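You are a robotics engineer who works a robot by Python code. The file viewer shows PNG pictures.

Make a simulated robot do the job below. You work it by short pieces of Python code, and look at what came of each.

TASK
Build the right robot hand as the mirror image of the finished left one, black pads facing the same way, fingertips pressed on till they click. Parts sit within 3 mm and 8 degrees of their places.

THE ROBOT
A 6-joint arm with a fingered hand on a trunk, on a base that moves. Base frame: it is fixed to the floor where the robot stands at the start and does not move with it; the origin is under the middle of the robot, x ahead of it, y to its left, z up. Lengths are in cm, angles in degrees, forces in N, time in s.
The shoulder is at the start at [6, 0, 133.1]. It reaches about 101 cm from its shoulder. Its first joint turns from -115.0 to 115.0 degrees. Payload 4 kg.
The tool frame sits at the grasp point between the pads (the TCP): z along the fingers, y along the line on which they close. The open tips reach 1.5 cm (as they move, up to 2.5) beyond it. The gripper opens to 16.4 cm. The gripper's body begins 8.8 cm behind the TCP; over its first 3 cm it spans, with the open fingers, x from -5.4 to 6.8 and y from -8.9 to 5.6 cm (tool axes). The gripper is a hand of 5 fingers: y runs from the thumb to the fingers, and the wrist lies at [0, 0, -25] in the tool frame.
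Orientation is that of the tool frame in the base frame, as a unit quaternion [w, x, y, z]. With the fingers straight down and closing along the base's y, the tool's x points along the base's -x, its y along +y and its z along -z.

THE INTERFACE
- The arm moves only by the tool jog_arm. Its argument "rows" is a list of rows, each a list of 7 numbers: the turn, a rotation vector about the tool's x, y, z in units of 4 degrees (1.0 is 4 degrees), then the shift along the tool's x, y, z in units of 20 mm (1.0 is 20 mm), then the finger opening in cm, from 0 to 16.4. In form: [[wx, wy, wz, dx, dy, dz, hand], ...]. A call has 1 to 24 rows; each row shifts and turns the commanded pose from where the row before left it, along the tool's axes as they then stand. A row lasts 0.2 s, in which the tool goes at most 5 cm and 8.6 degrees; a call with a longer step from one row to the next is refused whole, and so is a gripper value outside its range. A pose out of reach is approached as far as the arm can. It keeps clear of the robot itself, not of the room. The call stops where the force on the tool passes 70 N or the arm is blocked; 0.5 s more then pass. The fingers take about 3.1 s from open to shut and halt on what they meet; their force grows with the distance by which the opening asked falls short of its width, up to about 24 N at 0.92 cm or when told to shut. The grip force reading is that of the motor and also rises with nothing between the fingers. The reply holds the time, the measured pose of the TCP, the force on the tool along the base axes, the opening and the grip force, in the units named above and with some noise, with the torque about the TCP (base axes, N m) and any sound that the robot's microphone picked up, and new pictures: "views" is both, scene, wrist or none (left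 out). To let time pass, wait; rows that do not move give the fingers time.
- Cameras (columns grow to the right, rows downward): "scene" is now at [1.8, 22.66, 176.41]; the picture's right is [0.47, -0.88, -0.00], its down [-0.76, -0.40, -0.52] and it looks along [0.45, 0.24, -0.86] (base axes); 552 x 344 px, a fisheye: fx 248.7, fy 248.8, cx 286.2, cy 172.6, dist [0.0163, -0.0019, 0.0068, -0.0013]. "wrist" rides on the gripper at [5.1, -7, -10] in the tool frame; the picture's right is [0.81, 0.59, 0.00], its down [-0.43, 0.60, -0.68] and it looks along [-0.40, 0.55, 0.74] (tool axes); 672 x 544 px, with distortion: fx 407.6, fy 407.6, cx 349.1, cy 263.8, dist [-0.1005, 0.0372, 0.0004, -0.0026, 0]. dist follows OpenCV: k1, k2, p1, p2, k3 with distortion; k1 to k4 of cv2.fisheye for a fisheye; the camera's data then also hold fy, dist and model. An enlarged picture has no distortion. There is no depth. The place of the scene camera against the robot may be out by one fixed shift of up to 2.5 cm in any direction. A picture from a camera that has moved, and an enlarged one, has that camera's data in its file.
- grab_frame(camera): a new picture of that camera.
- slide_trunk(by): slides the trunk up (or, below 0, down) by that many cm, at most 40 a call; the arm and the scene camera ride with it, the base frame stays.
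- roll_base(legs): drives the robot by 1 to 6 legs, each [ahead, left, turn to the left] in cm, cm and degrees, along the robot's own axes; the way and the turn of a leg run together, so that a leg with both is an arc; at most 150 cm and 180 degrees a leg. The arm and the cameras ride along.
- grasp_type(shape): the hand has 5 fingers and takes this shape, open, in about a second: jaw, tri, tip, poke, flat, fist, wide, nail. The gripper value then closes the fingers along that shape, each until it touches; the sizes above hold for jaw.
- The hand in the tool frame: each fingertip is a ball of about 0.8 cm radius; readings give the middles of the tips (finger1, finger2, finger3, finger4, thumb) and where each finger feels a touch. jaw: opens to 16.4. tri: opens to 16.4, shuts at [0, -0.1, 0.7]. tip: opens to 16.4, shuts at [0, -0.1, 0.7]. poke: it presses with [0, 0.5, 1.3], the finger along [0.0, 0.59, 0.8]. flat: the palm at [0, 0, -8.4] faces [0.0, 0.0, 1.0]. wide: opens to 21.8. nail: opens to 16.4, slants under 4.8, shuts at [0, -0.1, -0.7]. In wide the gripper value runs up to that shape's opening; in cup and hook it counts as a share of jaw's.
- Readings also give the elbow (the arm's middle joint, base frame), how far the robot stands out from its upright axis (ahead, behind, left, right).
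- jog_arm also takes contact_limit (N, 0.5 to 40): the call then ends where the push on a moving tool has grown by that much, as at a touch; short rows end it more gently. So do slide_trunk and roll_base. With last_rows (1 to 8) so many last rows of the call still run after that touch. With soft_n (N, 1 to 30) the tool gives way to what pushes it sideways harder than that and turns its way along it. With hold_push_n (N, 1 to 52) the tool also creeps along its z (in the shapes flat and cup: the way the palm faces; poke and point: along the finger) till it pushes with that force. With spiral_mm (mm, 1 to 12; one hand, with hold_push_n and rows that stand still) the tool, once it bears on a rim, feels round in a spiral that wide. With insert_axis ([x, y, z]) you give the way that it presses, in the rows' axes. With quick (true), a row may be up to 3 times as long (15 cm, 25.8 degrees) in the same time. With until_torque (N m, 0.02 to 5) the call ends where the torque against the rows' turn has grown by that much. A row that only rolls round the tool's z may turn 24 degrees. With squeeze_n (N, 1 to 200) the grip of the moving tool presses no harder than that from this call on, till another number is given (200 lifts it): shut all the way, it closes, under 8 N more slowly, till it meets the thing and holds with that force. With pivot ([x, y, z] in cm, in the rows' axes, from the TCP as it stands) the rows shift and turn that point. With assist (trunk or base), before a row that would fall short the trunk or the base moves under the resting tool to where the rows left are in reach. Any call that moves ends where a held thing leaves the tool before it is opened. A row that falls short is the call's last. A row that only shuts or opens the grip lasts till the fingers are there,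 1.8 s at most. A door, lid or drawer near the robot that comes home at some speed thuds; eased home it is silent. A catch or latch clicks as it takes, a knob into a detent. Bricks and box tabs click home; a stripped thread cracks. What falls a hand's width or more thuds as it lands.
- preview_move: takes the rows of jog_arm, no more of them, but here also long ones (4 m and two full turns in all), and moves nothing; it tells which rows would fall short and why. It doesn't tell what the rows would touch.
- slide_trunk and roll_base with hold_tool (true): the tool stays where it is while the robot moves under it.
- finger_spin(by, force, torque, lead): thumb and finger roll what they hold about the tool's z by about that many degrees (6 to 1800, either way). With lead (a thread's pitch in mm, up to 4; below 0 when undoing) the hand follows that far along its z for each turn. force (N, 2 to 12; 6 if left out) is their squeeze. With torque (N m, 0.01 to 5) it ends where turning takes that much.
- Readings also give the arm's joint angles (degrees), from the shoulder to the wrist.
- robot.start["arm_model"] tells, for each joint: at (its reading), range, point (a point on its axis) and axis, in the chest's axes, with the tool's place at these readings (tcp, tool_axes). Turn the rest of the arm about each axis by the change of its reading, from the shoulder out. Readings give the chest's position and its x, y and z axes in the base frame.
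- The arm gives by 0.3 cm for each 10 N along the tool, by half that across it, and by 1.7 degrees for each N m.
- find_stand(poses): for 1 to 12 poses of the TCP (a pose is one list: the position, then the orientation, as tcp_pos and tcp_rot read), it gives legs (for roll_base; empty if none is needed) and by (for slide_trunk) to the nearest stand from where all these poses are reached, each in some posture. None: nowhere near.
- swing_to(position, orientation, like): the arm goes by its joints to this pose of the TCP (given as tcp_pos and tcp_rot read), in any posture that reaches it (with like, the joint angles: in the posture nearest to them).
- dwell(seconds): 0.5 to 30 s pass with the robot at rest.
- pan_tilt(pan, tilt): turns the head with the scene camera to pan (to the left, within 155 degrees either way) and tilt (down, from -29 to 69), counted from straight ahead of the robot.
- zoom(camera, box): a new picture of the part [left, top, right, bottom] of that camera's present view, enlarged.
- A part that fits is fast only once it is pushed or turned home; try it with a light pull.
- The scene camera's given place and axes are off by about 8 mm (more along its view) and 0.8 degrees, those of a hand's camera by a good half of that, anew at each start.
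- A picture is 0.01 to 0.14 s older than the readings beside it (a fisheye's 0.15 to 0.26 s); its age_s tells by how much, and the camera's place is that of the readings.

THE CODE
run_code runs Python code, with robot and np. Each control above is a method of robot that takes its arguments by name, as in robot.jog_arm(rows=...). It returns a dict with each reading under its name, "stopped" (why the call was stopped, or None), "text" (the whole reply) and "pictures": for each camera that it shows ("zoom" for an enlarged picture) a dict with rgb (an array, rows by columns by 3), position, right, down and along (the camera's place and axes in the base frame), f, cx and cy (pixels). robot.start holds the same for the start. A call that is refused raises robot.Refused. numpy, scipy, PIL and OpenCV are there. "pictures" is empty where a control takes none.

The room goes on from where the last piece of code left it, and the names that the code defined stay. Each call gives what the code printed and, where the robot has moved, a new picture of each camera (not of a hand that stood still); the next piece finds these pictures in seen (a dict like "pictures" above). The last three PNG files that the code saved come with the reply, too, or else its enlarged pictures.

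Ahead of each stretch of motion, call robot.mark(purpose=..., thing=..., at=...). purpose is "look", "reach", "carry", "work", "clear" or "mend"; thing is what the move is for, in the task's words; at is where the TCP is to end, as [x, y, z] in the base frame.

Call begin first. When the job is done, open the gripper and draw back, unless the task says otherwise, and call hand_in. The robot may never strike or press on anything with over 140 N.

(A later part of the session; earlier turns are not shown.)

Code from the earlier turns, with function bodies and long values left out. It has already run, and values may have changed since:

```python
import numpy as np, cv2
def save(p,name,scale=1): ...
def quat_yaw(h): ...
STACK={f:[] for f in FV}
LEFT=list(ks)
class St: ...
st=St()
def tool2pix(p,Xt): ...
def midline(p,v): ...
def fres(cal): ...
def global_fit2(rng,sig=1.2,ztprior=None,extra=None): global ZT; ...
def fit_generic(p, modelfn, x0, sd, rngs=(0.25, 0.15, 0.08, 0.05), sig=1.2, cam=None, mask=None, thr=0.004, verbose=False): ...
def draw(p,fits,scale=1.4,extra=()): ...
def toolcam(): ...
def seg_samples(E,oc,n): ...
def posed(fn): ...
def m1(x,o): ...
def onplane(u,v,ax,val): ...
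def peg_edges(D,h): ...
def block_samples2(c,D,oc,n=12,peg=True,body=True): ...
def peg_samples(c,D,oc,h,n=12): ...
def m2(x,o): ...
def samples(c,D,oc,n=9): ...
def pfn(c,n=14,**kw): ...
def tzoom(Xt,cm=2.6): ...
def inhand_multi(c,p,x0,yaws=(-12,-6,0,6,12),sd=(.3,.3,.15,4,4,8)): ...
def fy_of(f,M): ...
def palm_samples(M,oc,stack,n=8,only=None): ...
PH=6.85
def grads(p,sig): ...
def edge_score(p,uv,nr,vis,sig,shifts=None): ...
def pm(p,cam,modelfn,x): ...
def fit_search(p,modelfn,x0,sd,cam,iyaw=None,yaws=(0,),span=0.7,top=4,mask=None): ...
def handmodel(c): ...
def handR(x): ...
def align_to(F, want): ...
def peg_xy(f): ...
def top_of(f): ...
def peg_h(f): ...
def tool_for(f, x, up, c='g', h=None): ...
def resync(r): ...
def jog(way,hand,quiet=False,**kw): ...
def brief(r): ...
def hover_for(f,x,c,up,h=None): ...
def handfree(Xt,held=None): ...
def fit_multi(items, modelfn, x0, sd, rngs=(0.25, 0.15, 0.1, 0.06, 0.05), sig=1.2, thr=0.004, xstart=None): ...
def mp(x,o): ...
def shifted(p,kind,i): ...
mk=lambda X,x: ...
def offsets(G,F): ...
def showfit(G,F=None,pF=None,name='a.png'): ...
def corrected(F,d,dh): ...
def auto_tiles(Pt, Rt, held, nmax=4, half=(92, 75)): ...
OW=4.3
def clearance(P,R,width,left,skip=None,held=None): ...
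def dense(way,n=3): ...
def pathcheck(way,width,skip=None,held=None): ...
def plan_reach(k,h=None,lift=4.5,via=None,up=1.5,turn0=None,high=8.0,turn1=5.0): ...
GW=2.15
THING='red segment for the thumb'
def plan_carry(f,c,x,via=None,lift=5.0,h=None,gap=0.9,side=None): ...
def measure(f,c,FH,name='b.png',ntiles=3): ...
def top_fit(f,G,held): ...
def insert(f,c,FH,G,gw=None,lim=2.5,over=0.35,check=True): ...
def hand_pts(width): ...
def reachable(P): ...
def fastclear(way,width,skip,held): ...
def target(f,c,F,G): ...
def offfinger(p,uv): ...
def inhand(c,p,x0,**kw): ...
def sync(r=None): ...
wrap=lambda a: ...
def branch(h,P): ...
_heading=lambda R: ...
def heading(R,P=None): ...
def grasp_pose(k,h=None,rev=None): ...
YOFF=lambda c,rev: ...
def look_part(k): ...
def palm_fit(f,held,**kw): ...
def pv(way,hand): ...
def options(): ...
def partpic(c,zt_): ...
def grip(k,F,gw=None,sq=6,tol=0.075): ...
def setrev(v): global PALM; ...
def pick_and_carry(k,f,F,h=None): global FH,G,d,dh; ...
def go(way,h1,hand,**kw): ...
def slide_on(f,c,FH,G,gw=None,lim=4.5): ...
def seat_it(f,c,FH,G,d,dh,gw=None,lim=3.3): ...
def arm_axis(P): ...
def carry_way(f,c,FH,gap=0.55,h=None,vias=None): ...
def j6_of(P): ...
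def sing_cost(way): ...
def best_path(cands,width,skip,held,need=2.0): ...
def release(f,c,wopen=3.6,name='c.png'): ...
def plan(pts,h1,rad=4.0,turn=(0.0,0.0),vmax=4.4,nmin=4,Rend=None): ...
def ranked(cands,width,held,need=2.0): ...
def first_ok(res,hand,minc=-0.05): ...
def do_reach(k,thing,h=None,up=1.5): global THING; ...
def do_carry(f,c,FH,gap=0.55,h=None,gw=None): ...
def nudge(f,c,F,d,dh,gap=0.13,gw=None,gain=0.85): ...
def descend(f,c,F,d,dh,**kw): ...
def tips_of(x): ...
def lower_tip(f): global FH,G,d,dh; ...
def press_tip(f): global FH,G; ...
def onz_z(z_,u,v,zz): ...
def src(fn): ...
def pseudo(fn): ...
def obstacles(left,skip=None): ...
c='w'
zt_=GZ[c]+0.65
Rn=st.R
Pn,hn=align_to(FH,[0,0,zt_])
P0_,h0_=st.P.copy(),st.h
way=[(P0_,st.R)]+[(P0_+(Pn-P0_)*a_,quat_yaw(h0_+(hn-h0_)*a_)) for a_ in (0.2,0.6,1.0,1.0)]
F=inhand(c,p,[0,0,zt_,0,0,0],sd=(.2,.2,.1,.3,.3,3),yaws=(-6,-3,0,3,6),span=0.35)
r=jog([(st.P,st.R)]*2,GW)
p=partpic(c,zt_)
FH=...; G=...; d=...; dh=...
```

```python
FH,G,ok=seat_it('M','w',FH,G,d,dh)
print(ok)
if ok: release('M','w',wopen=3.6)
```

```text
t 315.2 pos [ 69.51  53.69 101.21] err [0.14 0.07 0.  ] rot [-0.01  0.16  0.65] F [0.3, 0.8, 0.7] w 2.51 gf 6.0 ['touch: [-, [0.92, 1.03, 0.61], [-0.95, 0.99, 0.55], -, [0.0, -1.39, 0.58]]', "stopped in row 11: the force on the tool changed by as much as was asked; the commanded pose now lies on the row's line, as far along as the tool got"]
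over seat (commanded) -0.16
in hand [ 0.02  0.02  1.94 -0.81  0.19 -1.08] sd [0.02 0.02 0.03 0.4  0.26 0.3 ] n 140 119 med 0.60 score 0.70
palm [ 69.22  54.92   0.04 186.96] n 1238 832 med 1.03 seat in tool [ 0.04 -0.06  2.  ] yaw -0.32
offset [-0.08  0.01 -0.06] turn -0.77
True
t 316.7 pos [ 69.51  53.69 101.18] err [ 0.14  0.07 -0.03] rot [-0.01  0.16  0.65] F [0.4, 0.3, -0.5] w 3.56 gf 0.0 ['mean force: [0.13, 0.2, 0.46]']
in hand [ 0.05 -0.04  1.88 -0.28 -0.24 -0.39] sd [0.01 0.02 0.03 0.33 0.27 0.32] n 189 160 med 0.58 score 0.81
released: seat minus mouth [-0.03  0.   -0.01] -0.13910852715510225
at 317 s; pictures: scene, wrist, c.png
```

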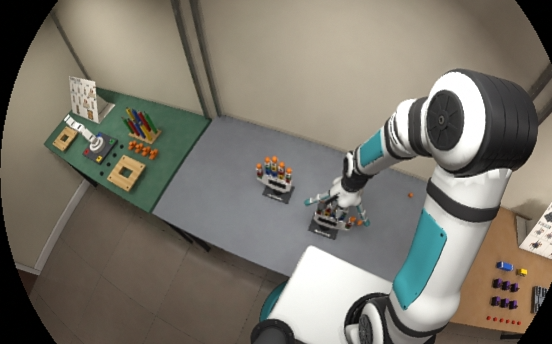

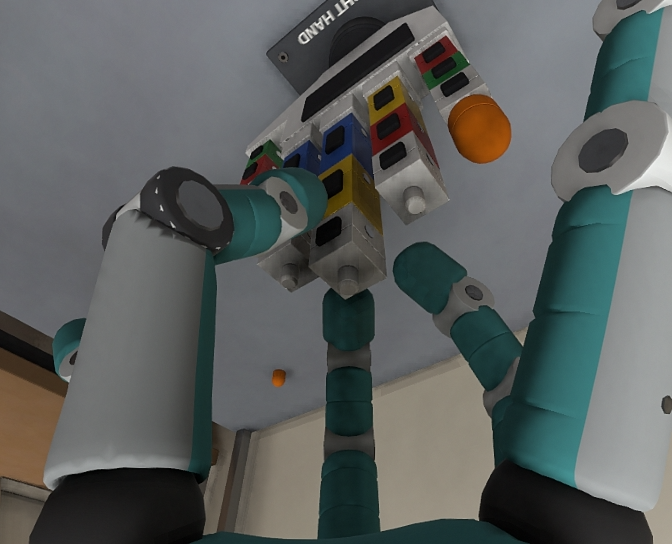

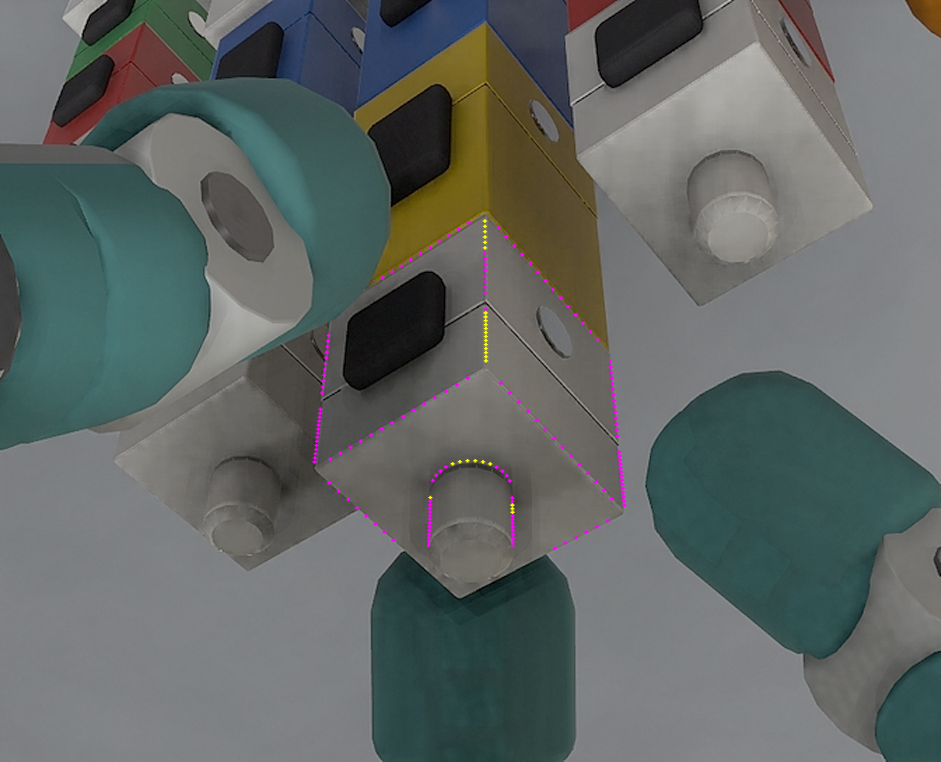

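```python
sync(); print(STACK, LEFT)
xo=np.array([0,0.05,1.74,0,0,0])
for f in 'IRM':
    out=[]
    for h_ in range(-25,41,5):
        Ps,Rs=tool_for(f,xo,0,'o',PH+h_-7)
        out.append((h_,clearance(Ps,Rs,1.85,LEFT,['f'+f,'p'+f,'k'+f]),clearance(Ps,Rs,3.4,LEFT,['f'+f,'p'+f,'k'+f])[0]))
    print(f,out)
for k in LEFT:
    out=[]
    for h_ in range(-120,121,10):
        Pg,hh=grasp_pose(k,h_); out.append((h_,clearance(Pg,quat_yaw(hh),OW,LEFT,k)[0]))
    print(k,out)
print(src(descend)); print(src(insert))
```

```text
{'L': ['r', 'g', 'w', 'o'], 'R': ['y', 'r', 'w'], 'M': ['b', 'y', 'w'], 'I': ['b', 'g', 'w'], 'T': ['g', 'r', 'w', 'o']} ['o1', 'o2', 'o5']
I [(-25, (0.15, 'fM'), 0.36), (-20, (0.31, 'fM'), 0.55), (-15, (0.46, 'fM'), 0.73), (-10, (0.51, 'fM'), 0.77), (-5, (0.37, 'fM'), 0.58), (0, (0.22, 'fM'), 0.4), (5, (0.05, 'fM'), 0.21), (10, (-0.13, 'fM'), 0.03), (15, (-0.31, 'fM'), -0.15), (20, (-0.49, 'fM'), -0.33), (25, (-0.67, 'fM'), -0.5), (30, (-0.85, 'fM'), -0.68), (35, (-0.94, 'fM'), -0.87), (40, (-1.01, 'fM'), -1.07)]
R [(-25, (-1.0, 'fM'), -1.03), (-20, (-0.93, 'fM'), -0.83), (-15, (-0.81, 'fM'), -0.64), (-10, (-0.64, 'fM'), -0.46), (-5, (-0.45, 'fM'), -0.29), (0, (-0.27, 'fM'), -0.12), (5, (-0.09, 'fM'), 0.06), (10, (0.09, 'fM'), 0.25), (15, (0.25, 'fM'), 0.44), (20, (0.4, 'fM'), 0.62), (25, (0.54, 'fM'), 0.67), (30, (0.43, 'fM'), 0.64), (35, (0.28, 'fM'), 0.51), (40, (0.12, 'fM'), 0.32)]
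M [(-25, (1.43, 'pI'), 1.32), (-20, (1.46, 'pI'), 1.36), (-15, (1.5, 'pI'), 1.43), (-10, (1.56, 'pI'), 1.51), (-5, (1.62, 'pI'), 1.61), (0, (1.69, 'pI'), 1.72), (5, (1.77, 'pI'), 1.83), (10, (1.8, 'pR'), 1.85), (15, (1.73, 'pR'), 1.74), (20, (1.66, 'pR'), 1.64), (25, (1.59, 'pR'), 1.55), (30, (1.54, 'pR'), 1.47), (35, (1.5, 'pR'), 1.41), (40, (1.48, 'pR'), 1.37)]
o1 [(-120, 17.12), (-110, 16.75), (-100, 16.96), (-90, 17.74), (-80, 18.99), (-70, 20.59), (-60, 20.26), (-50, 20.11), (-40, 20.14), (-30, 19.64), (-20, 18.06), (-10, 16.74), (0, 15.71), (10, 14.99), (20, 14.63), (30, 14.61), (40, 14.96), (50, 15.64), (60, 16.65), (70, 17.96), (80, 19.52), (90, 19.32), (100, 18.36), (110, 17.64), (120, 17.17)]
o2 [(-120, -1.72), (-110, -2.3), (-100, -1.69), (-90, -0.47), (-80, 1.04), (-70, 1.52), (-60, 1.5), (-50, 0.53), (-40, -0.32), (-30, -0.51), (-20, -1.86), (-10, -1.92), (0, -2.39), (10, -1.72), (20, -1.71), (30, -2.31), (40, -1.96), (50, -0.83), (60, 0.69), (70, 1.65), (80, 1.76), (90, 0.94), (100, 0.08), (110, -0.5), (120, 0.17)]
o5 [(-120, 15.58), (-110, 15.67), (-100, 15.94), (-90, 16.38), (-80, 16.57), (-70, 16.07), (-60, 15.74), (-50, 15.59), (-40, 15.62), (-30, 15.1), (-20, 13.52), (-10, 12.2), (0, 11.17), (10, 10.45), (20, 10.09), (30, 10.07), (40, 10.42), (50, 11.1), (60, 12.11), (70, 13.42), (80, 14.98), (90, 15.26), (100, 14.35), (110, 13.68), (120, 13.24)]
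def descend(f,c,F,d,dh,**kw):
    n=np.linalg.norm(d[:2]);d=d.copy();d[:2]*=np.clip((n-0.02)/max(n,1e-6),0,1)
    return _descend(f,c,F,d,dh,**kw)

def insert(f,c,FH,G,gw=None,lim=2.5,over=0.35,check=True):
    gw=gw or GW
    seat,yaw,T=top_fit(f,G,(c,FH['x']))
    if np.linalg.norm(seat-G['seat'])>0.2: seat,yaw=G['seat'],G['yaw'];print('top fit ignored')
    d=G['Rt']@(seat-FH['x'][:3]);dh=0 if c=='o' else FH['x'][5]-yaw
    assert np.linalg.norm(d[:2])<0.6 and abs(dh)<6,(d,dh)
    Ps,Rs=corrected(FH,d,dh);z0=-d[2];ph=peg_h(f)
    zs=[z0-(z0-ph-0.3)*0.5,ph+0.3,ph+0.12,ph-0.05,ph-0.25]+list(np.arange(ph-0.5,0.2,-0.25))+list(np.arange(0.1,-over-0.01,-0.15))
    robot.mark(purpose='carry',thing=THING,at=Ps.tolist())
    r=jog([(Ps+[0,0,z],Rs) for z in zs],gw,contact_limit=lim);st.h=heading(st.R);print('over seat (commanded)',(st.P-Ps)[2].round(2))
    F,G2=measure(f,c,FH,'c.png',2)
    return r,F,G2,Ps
at 317 s; pictures: 845_zoom.png
```

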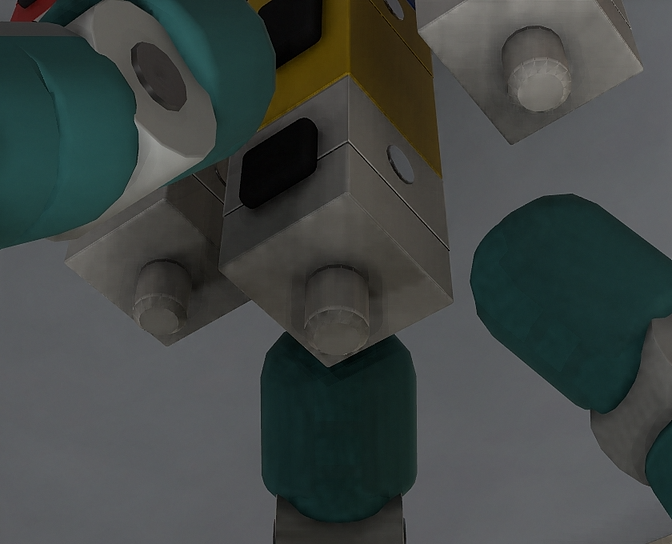

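```python
setrev(0); k='o1'; F=do_reach(k,'fingertip for the index finger',h=-8)
if F is not None: print(F['score'])
```

```text
16 rows, heading -8.0 len 56 bad 0.00 [0.7 2.  3.7 3.3 4.4 9.  9.  9.  9.  9.  9.  9.  3.5 1.3 0.6 0.6] at grasp (16.51, 'brown')
t 320.9 pos [101.21  23.26  81.21] err [-0.03 -0.15  0.07] rot [-0.02 -0.32 -0.44] F [-0.4, 0.3, -0.2] w 4.31 gf 0.0 []
in hand [ 0.14  0.11  3.37 -0.   -0.04  0.  ] sd [0.02 0.02 0.04 0.29 0.28 4.  ] n 66 62 med 0.19 score 1.00
1.0
at 321 s; pictures: scene, wrist, a.png
```

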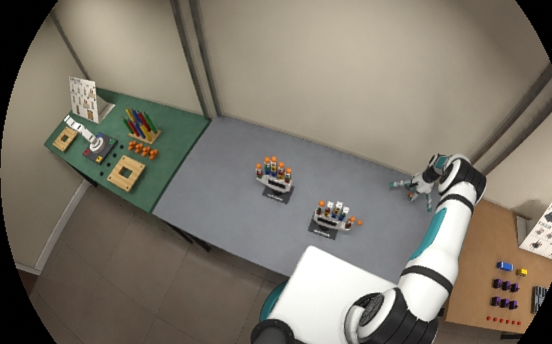

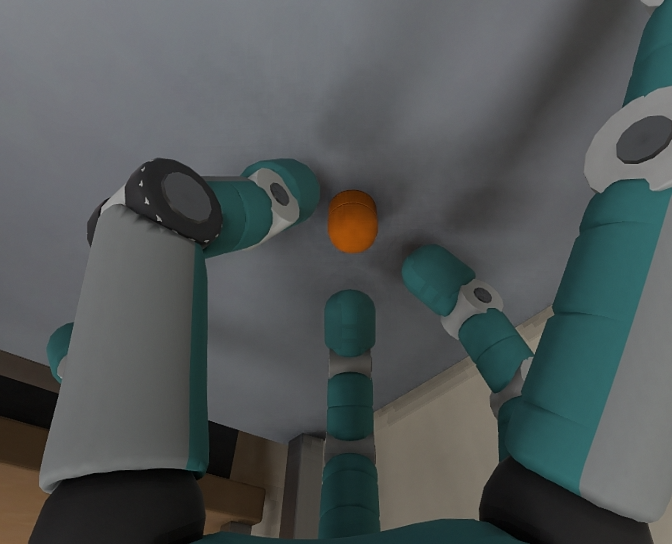

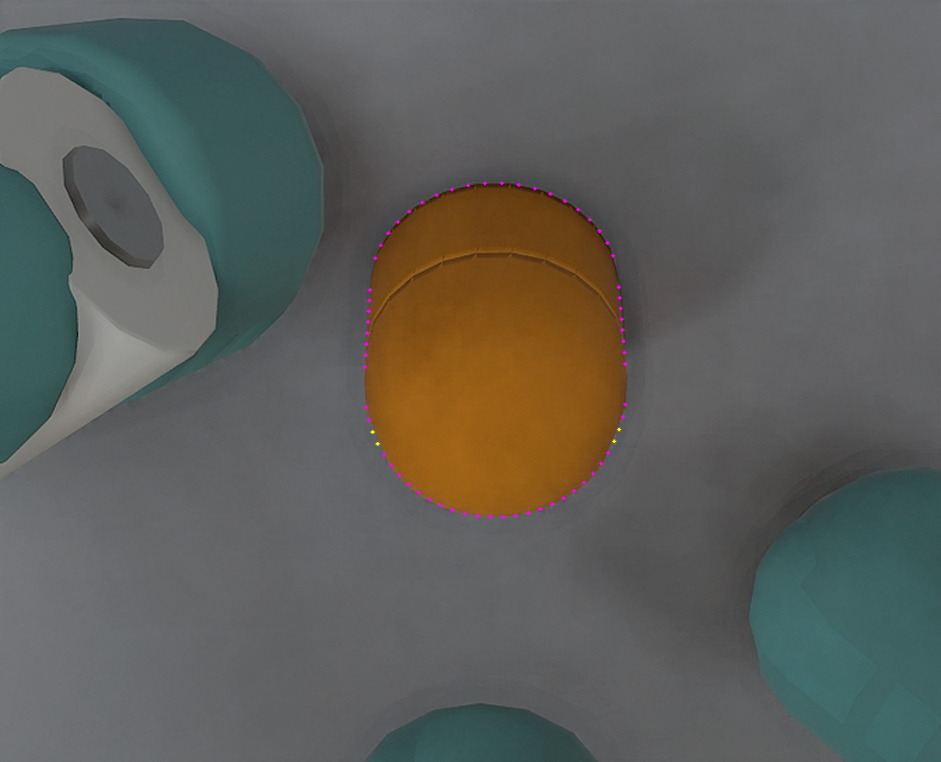

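```python
print(pick_and_carry(k,'I',F,h=-8))
```

```text
t 323.7 pos [101.2   23.41  79.78] err [-0.08 -0.14  0.26] rot [-0.02 -0.32 -0.35] F [-0.1, -0.6, 0.5] w 1.85 gf 5.8 ['mean force: [-0.14, -0.11, 0.01]', 'touch: [-, [0.68, 0.77, 0.74], [-0.54, 0.82, 0.69], -, [-0.01, -0.91, 0.57]]']
[[9.97, -3.21, 0.01], [0.86, 1.28, 0.56], [-0.88, 1.28, 0.58], [-10.04, -3.24, -0.07], [-0.02, -1.49, 0.54]]
in hand [-0.02  0.04  1.75  0.26  0.03  0.  ] sd [0.02 0.04 0.05 1.19 0.97 6.  ] n 48 45 med 0.46 score 0.98
17 rows, heading -8.0 len 51 bad 0.02 [9.  9.  9.  9.  9.  9.  9.  9.  7.3 6.1 3.7 2.3 2.  1.  0.6 0.6 0.6] seated (0.47, 'fM') (0.77, 'fM')
t 327.2 pos [ 69.64  51.15 102.49] err [-0.04  0.29 -0.11] rot [-0.18 -0.31 -0.44] F [0.4, 0.1, 0.0] w 1.85 gf 6.3 ['mean force: [-0.24, 0.33, -0.27]', 'touch: [-, [0.53, 0.7, 0.72], [-0.55, 0.79, 0.7], -, [-0.01, -0.86, 0.53]]']
in hand [-0.01  0.08  1.76 -0.21  0.16  0.  ] sd [0.02 0.03 0.04 1.58 1.12 1.  ] n 48 45 med 0.39 score 0.97
palm [ 69.19  54.92   0.17 186.66] n 2036 1519 med 0.88 seat in tool [-0.15  0.06  2.96] yaw -15.23
offset [-0.03 -0.13 -1.2 ] turn 15.23
top block [ -0.16   0.05   5.14   0.43  -0.43 -15.5 ] n 68 56 med 0.68 seat [-0.14  0.07  2.97] vs [-0.15  0.06  2.96]
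=> offset [-0.02 -0.13 -1.21] turn 0.00
True
at 327 s; pictures: scene, wrist, a.png, b.png
```

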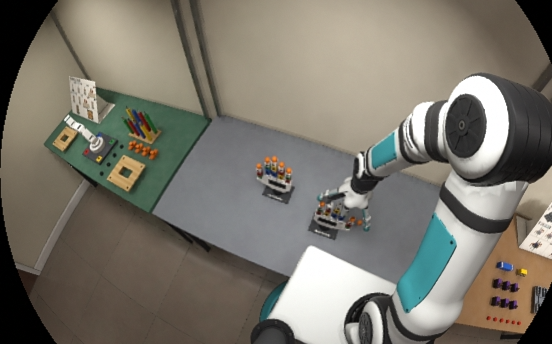

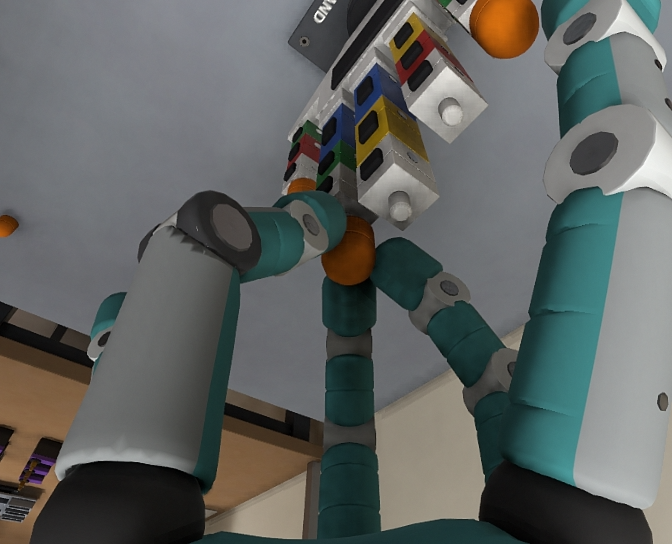

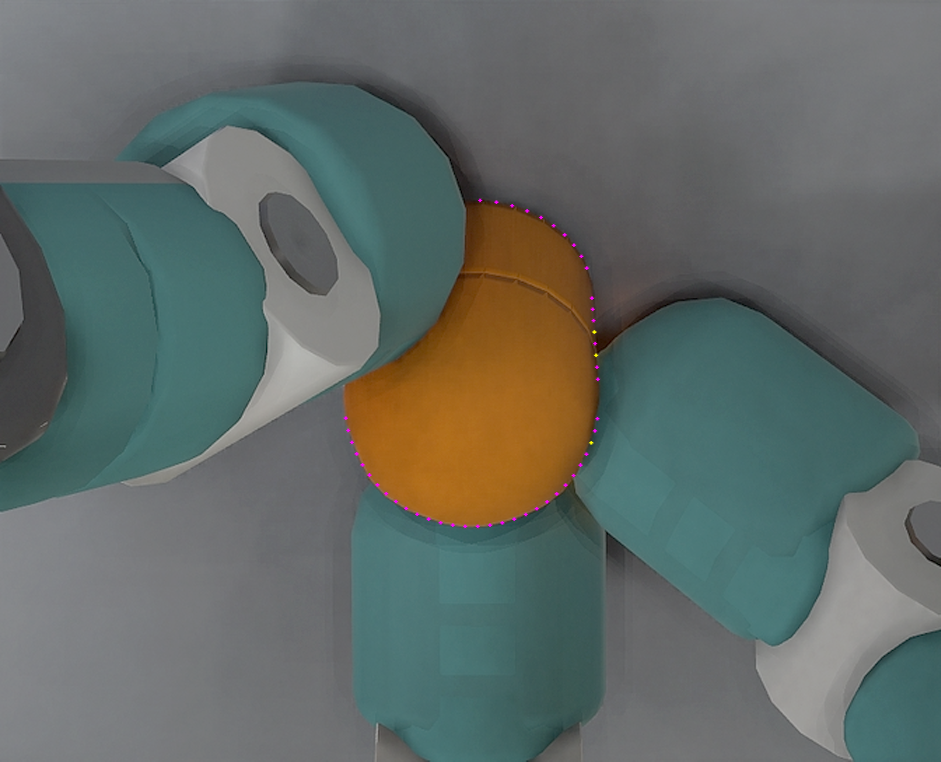

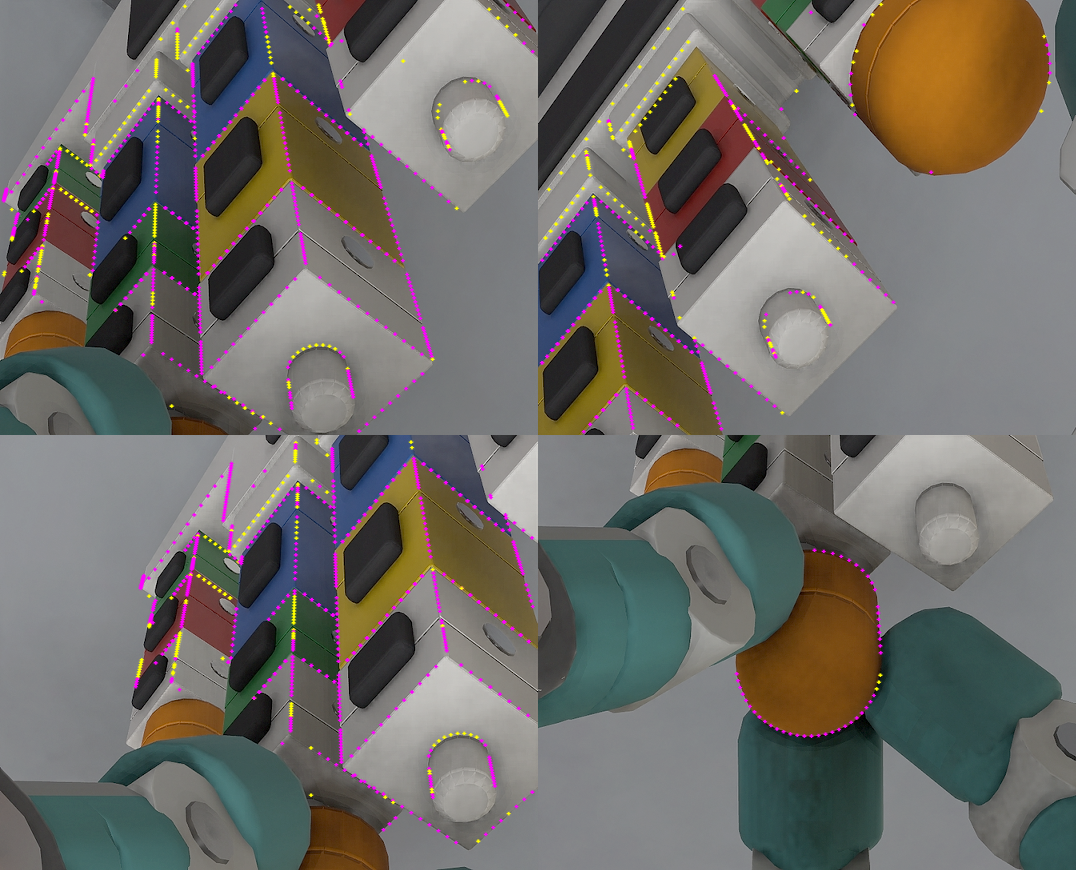

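```python
r,Ps=lower_tip('I')
```

```text
t 328.8 pos [ 69.67  50.77 102.17] err [ 0.01  0.02 -0.18] rot [-0.02 -0.32 -0.35] F [0.2, -0.3, 0.8] w 1.8 gf 6.0 ['mean force: [0.1, -0.27, 0.01]', 'touch: [-, [0.54, 0.79, 0.68], [-0.48, 0.75, 0.63], -, [-0.01, -0.89, 0.64]]']
in hand [0.01 0.04 1.76 0.4  0.93 0.  ] sd [0.02 0.03 0.04 1.61 1.15 1.  ] n 48 45 med 0.42 score 0.98
palm [ 69.3   54.91   0.27 186.73] n 1995 1362 med 0.91 seat in tool [0.04 0.05 2.6 ] yaw -15.30
offset [ 0.02  0.03 -0.84] turn 15.30
top block [  0.03  -0.     4.78   0.48  -0.37 -15.82] n 67 61 med 0.35 seat [0.04 0.02 2.6 ] vs [0.04 0.05 2.6 ]
=> offset [-0.01  0.04 -0.84] turn 0.00
t 330.5 pos [ 69.57  50.97 101.91] err [-0.09  0.2   0.15] rot [-0.02 -0.32 -0.35] F [0.1, -0.1, 0.6] w 1.8 gf 6.0 ['touch: [-, [0.52, 0.8, 0.69], [-0.53, 0.78, 0.72], -, [-0.02, -0.92, 0.61]]', "stopped in row 6: the force on the tool changed by as much as was asked; the commanded pose now lies on the row's line, as far along as the tool got"]
over seat (commanded) 0.25
in hand [0.01 0.04 1.75 1.21 1.76 0.  ] sd [0.02 0.04 0.04 1.69 1.19 1.  ] n 48 45 med 0.50 score 1.00
palm [ 69.13  54.92  -0.02 186.84] n 1311 751 med 1.26 seat in tool [0.02 0.11 2.39] yaw -15.38
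offset [ 0.07 -0.   -0.64] turn 15.38
at 331 s; pictures: scene, wrist, b.png, c.png
```

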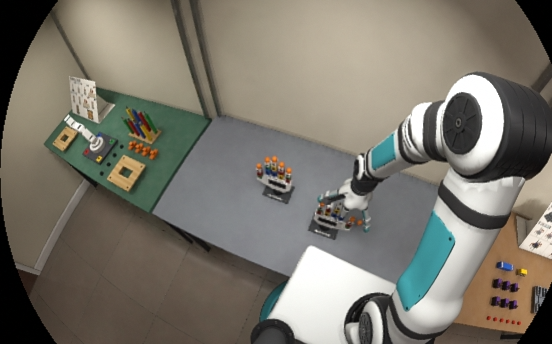

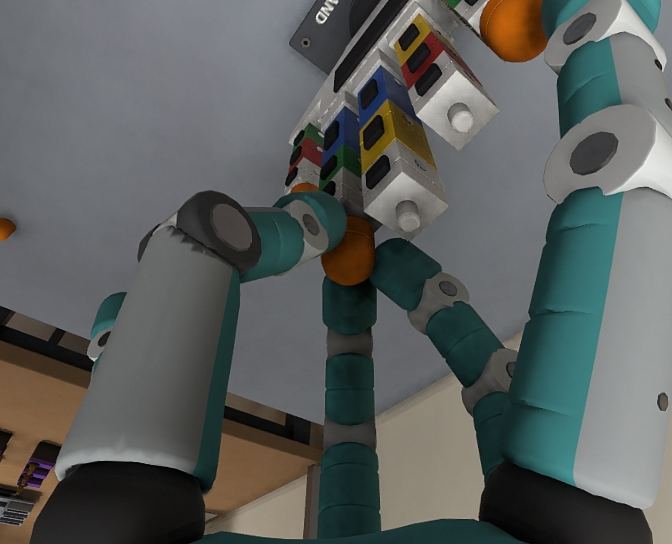

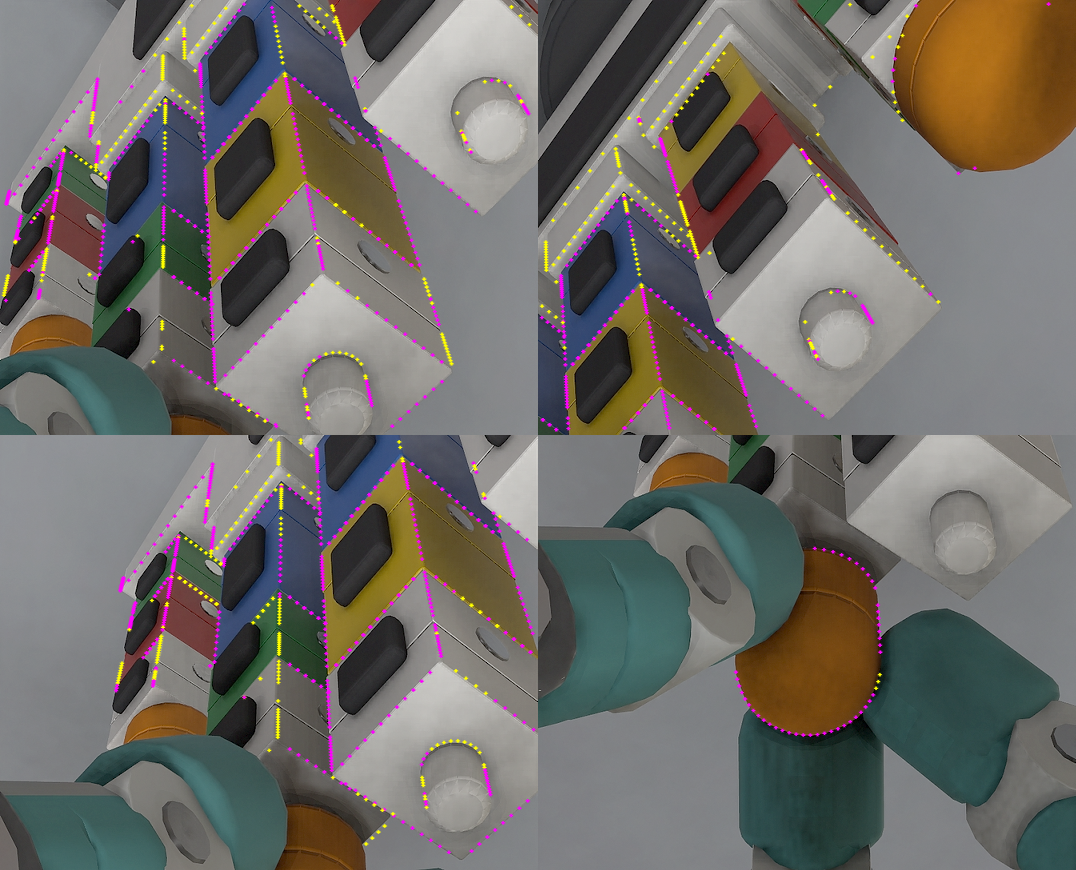

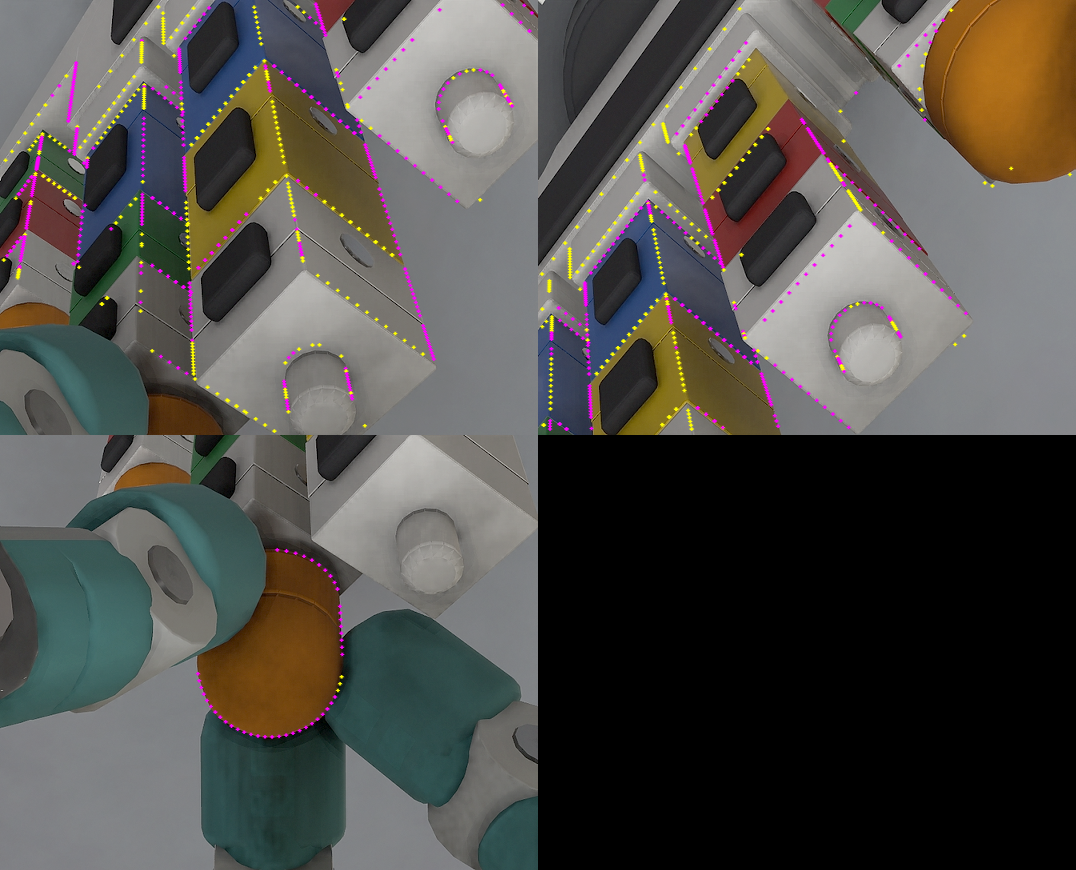

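```python
r=press_tip('I')
FH,G=measure('I','o',FH,'c.png',2)
```

```text
t 334.1 pos [ 69.65  50.96 101.36] err [0.11 0.09 0.78] rot [-0.02 -0.32 -0.35] F [-0.5, 0.1, 3.2] w 1.8 gf 19.7 ['touch: [-, [0.52, 0.81, 0.63], [-0.51, 0.73, 0.68], -, [0.02, -0.83, 0.56]]', 'heard: snap', "stopped in row 15: the force on the tool changed by as much as was asked; the commanded pose now lies on the row's line, as far along as the tool got"]
['heard: snap']
in hand [0.01 0.04 1.75 1.74 1.31 0.  ] sd [0.02 0.03 0.04 1.72 1.25 1.  ] n 47 43 med 0.45 score 0.98
palm [ 69.2   54.95  -0.19 186.76] n 1305 872 med 1.11 seat in tool [0.07 0.03 1.85] yaw -15.33
offset [ 0.    0.06 -0.1 ] turn 15.33
at 334 s; pictures: scene, wrist, c.png
```

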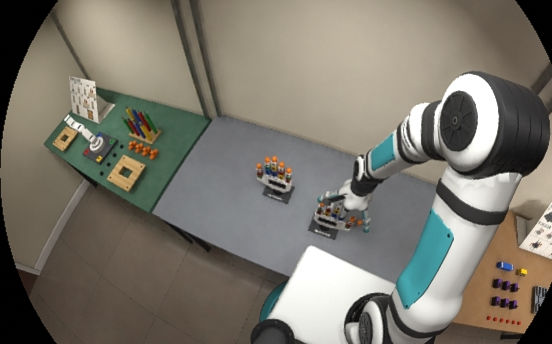

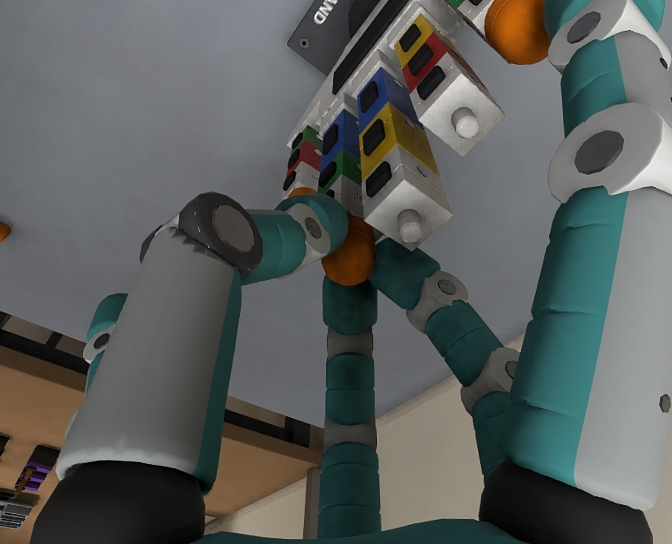

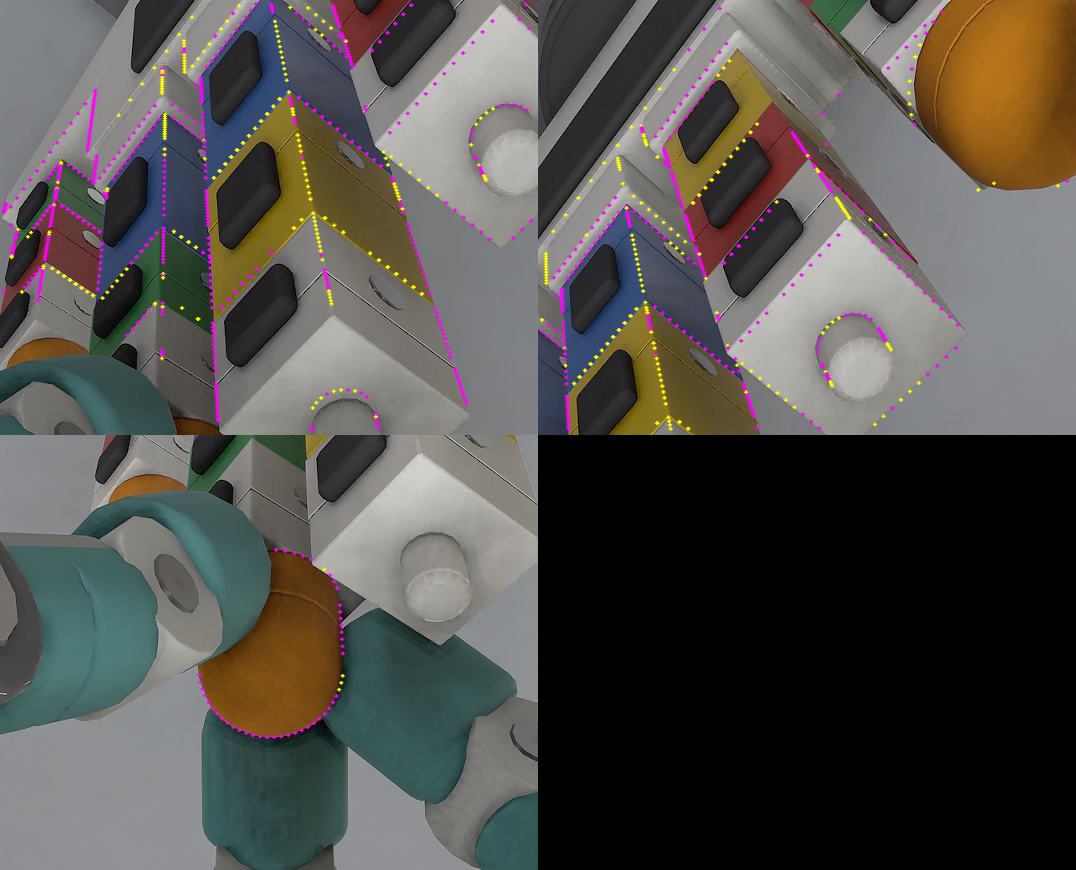

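```python
sync()
release('I','o',wopen=3.4)
sync(); print(st.P, st.h, STACK)
k='o5'; F=do_reach(k,'fingertip for the ring finger',h=-8)
if F is not None: print(F['score'])
```

```text
t 335.7 pos [ 69.61  50.86 101.15] err [-0.03  0.01 -0.1 ] rot [-0.02 -0.32 -0.35] F [0.7, -0.4, -0.3] w 3.45 gf 0.1 ['mean force: [-0.03, 0.11, 2.09]']
in hand [  0.11   0.06   1.55  -0.08  -0.24 -15.24] sd [0.02 0.03 0.05 1.32 1.17 4.  ] n 62 61 med 0.19 score 0.98
released: seat minus mouth [0.03 0.02 0.01] -5.60262947146839e-12
[ 69.59  50.73 101.17] -8.443961410040249 {'L': ['r', 'g', 'w', 'o'], 'R': ['y', 'r', 'w'], 'M': ['b', 'y', 'w'], 'I': ['b', 'g', 'w', 'o'], 'T': ['g', 'r', 'w', 'o']}
17 rows, heading -8.0 len 59 bad 0.00 [0.6 2.8 2.9 2.8 3.6 4.8 9.  9.  9.  9.  9.  9.  9.  3.7 1.2 0.6 0.6] at grasp (11.97, 'brown')
t 340.2 pos [54.75 13.34 81.09] err [ 0.32 -0.   -0.05] rot [-0.01 -0.16  0.21] F [0.3, -0.6, 0.7] w 4.37 gf 0.0 []
in hand [-0.14 -0.17  3.17  0.01  0.02 -0.  ] sd [0.02 0.02 0.04 0.29 0.28 4.  ] n 66 66 med 0.21 score 1.00
1.0
at 340 s; pictures: scene, wrist, c.png, a.png
```

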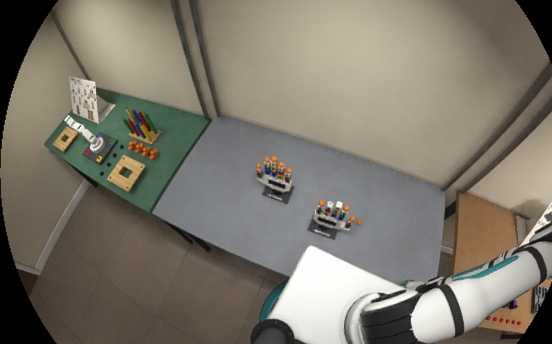

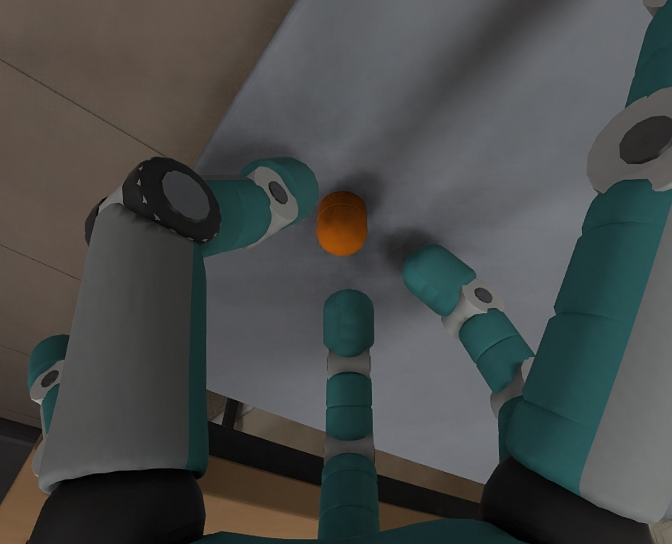

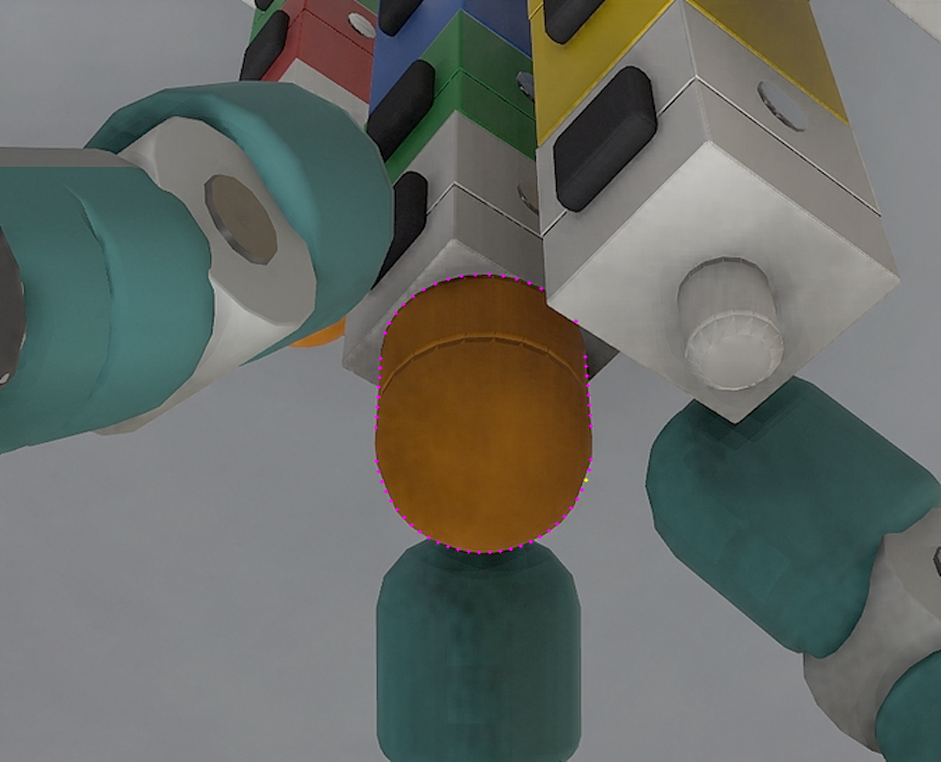

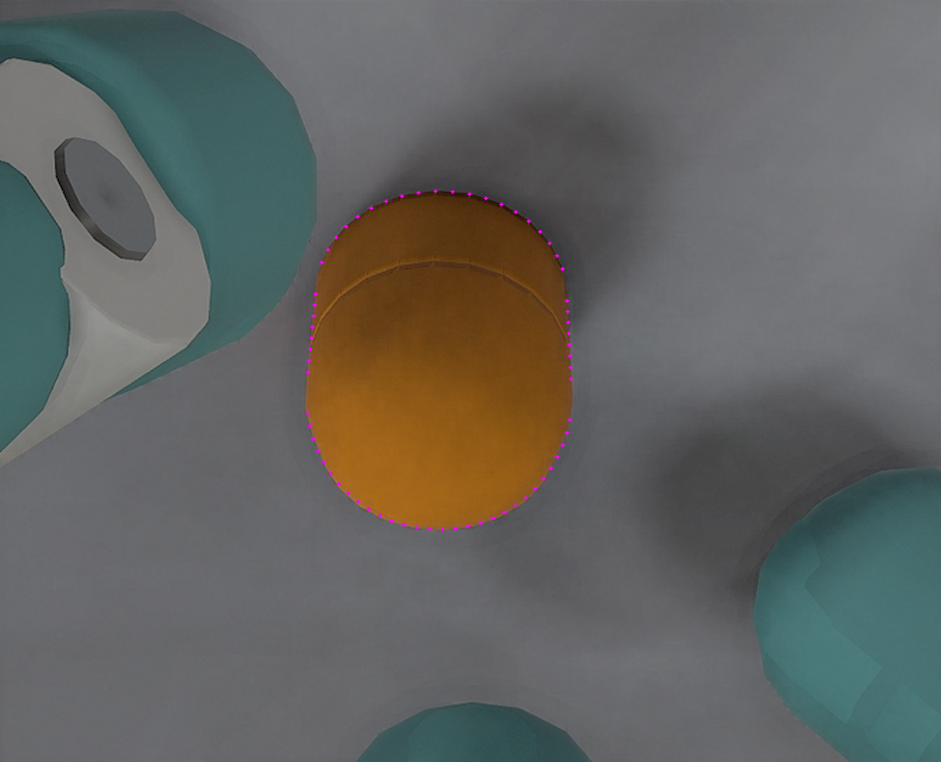

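```python
print(pick_and_carry(k,'R',F,h=22.5))
```

```text
t 342.6 pos [54.34 13.38 79.62] err [ 0.19  0.14 -0.1 ] rot [-0.01 -0.16  0.21] F [0.5, 0.5, 0.0] w 1.79 gf 6.3 ['mean force: [-0.03, -0.11, -0.07]', 'touch: [-, [0.63, 0.69, 0.59], [-0.63, 0.67, 0.58], -, [0.02, -0.87, 0.77]]']
[[10.38, -3.56, -0.29], [0.86, 1.32, 0.59], [-0.89, 1.25, 0.68], [-10.65, -3.44, -0.5], [-0.07, -1.53, 0.59]]
in hand [-0.02  0.12  1.72 -0.9   1.26 -0.  ] sd [0.02 0.04 0.05 1.2  0.99 6.  ] n 49 45 med 0.57 score 1.00
20 rows, heading 22.5 len 63 bad 0.00 [9.  9.  9.  9.  9.  9.  9.  9.  8.2 6.1 4.  3.7 4.  4.  3.1 2.3 0.9 0.5 0.5 0.5] seated (0.47, 'fM') (0.68, 'fL')
t 347.3 pos [ 68.81  56.35 102.6 ] err [-0.13  0.01  0.09] rot [-0.06 -0.1   0.18] F [0.1, -0.3, -0.5] w 1.79 gf 5.5 ['mean force: [0.17, 0.03, -0.35]', 'touch: [-, [0.66, 0.79, 0.65], [-0.53, 0.71, 0.58], -, [0.01, -0.85, 0.59]]']
in hand [-0.05  0.1   1.71  0.1   0.36 -0.  ] sd [0.02 0.03 0.04 1.6  1.13 1.  ] n 49 47 med 0.39 score 0.98
palm [ 69.11  54.98   0.07 186.85] n 1660 1134 med 0.91 seat in tool [0.   0.18 3.07] yaw 15.68
offset [ 0.05  0.08 -1.36] turn -15.68
top block [-0.    0.16  5.25 -0.28 -0.03 15.65] n 114 99 med 0.20 seat [-0.    0.14  3.07] vs [0.   0.18 3.07]
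=> offset [ 0.02  0.06 -1.36] turn 0.00
True
at 347 s; pictures: scene, wrist, a.png, b.png
```

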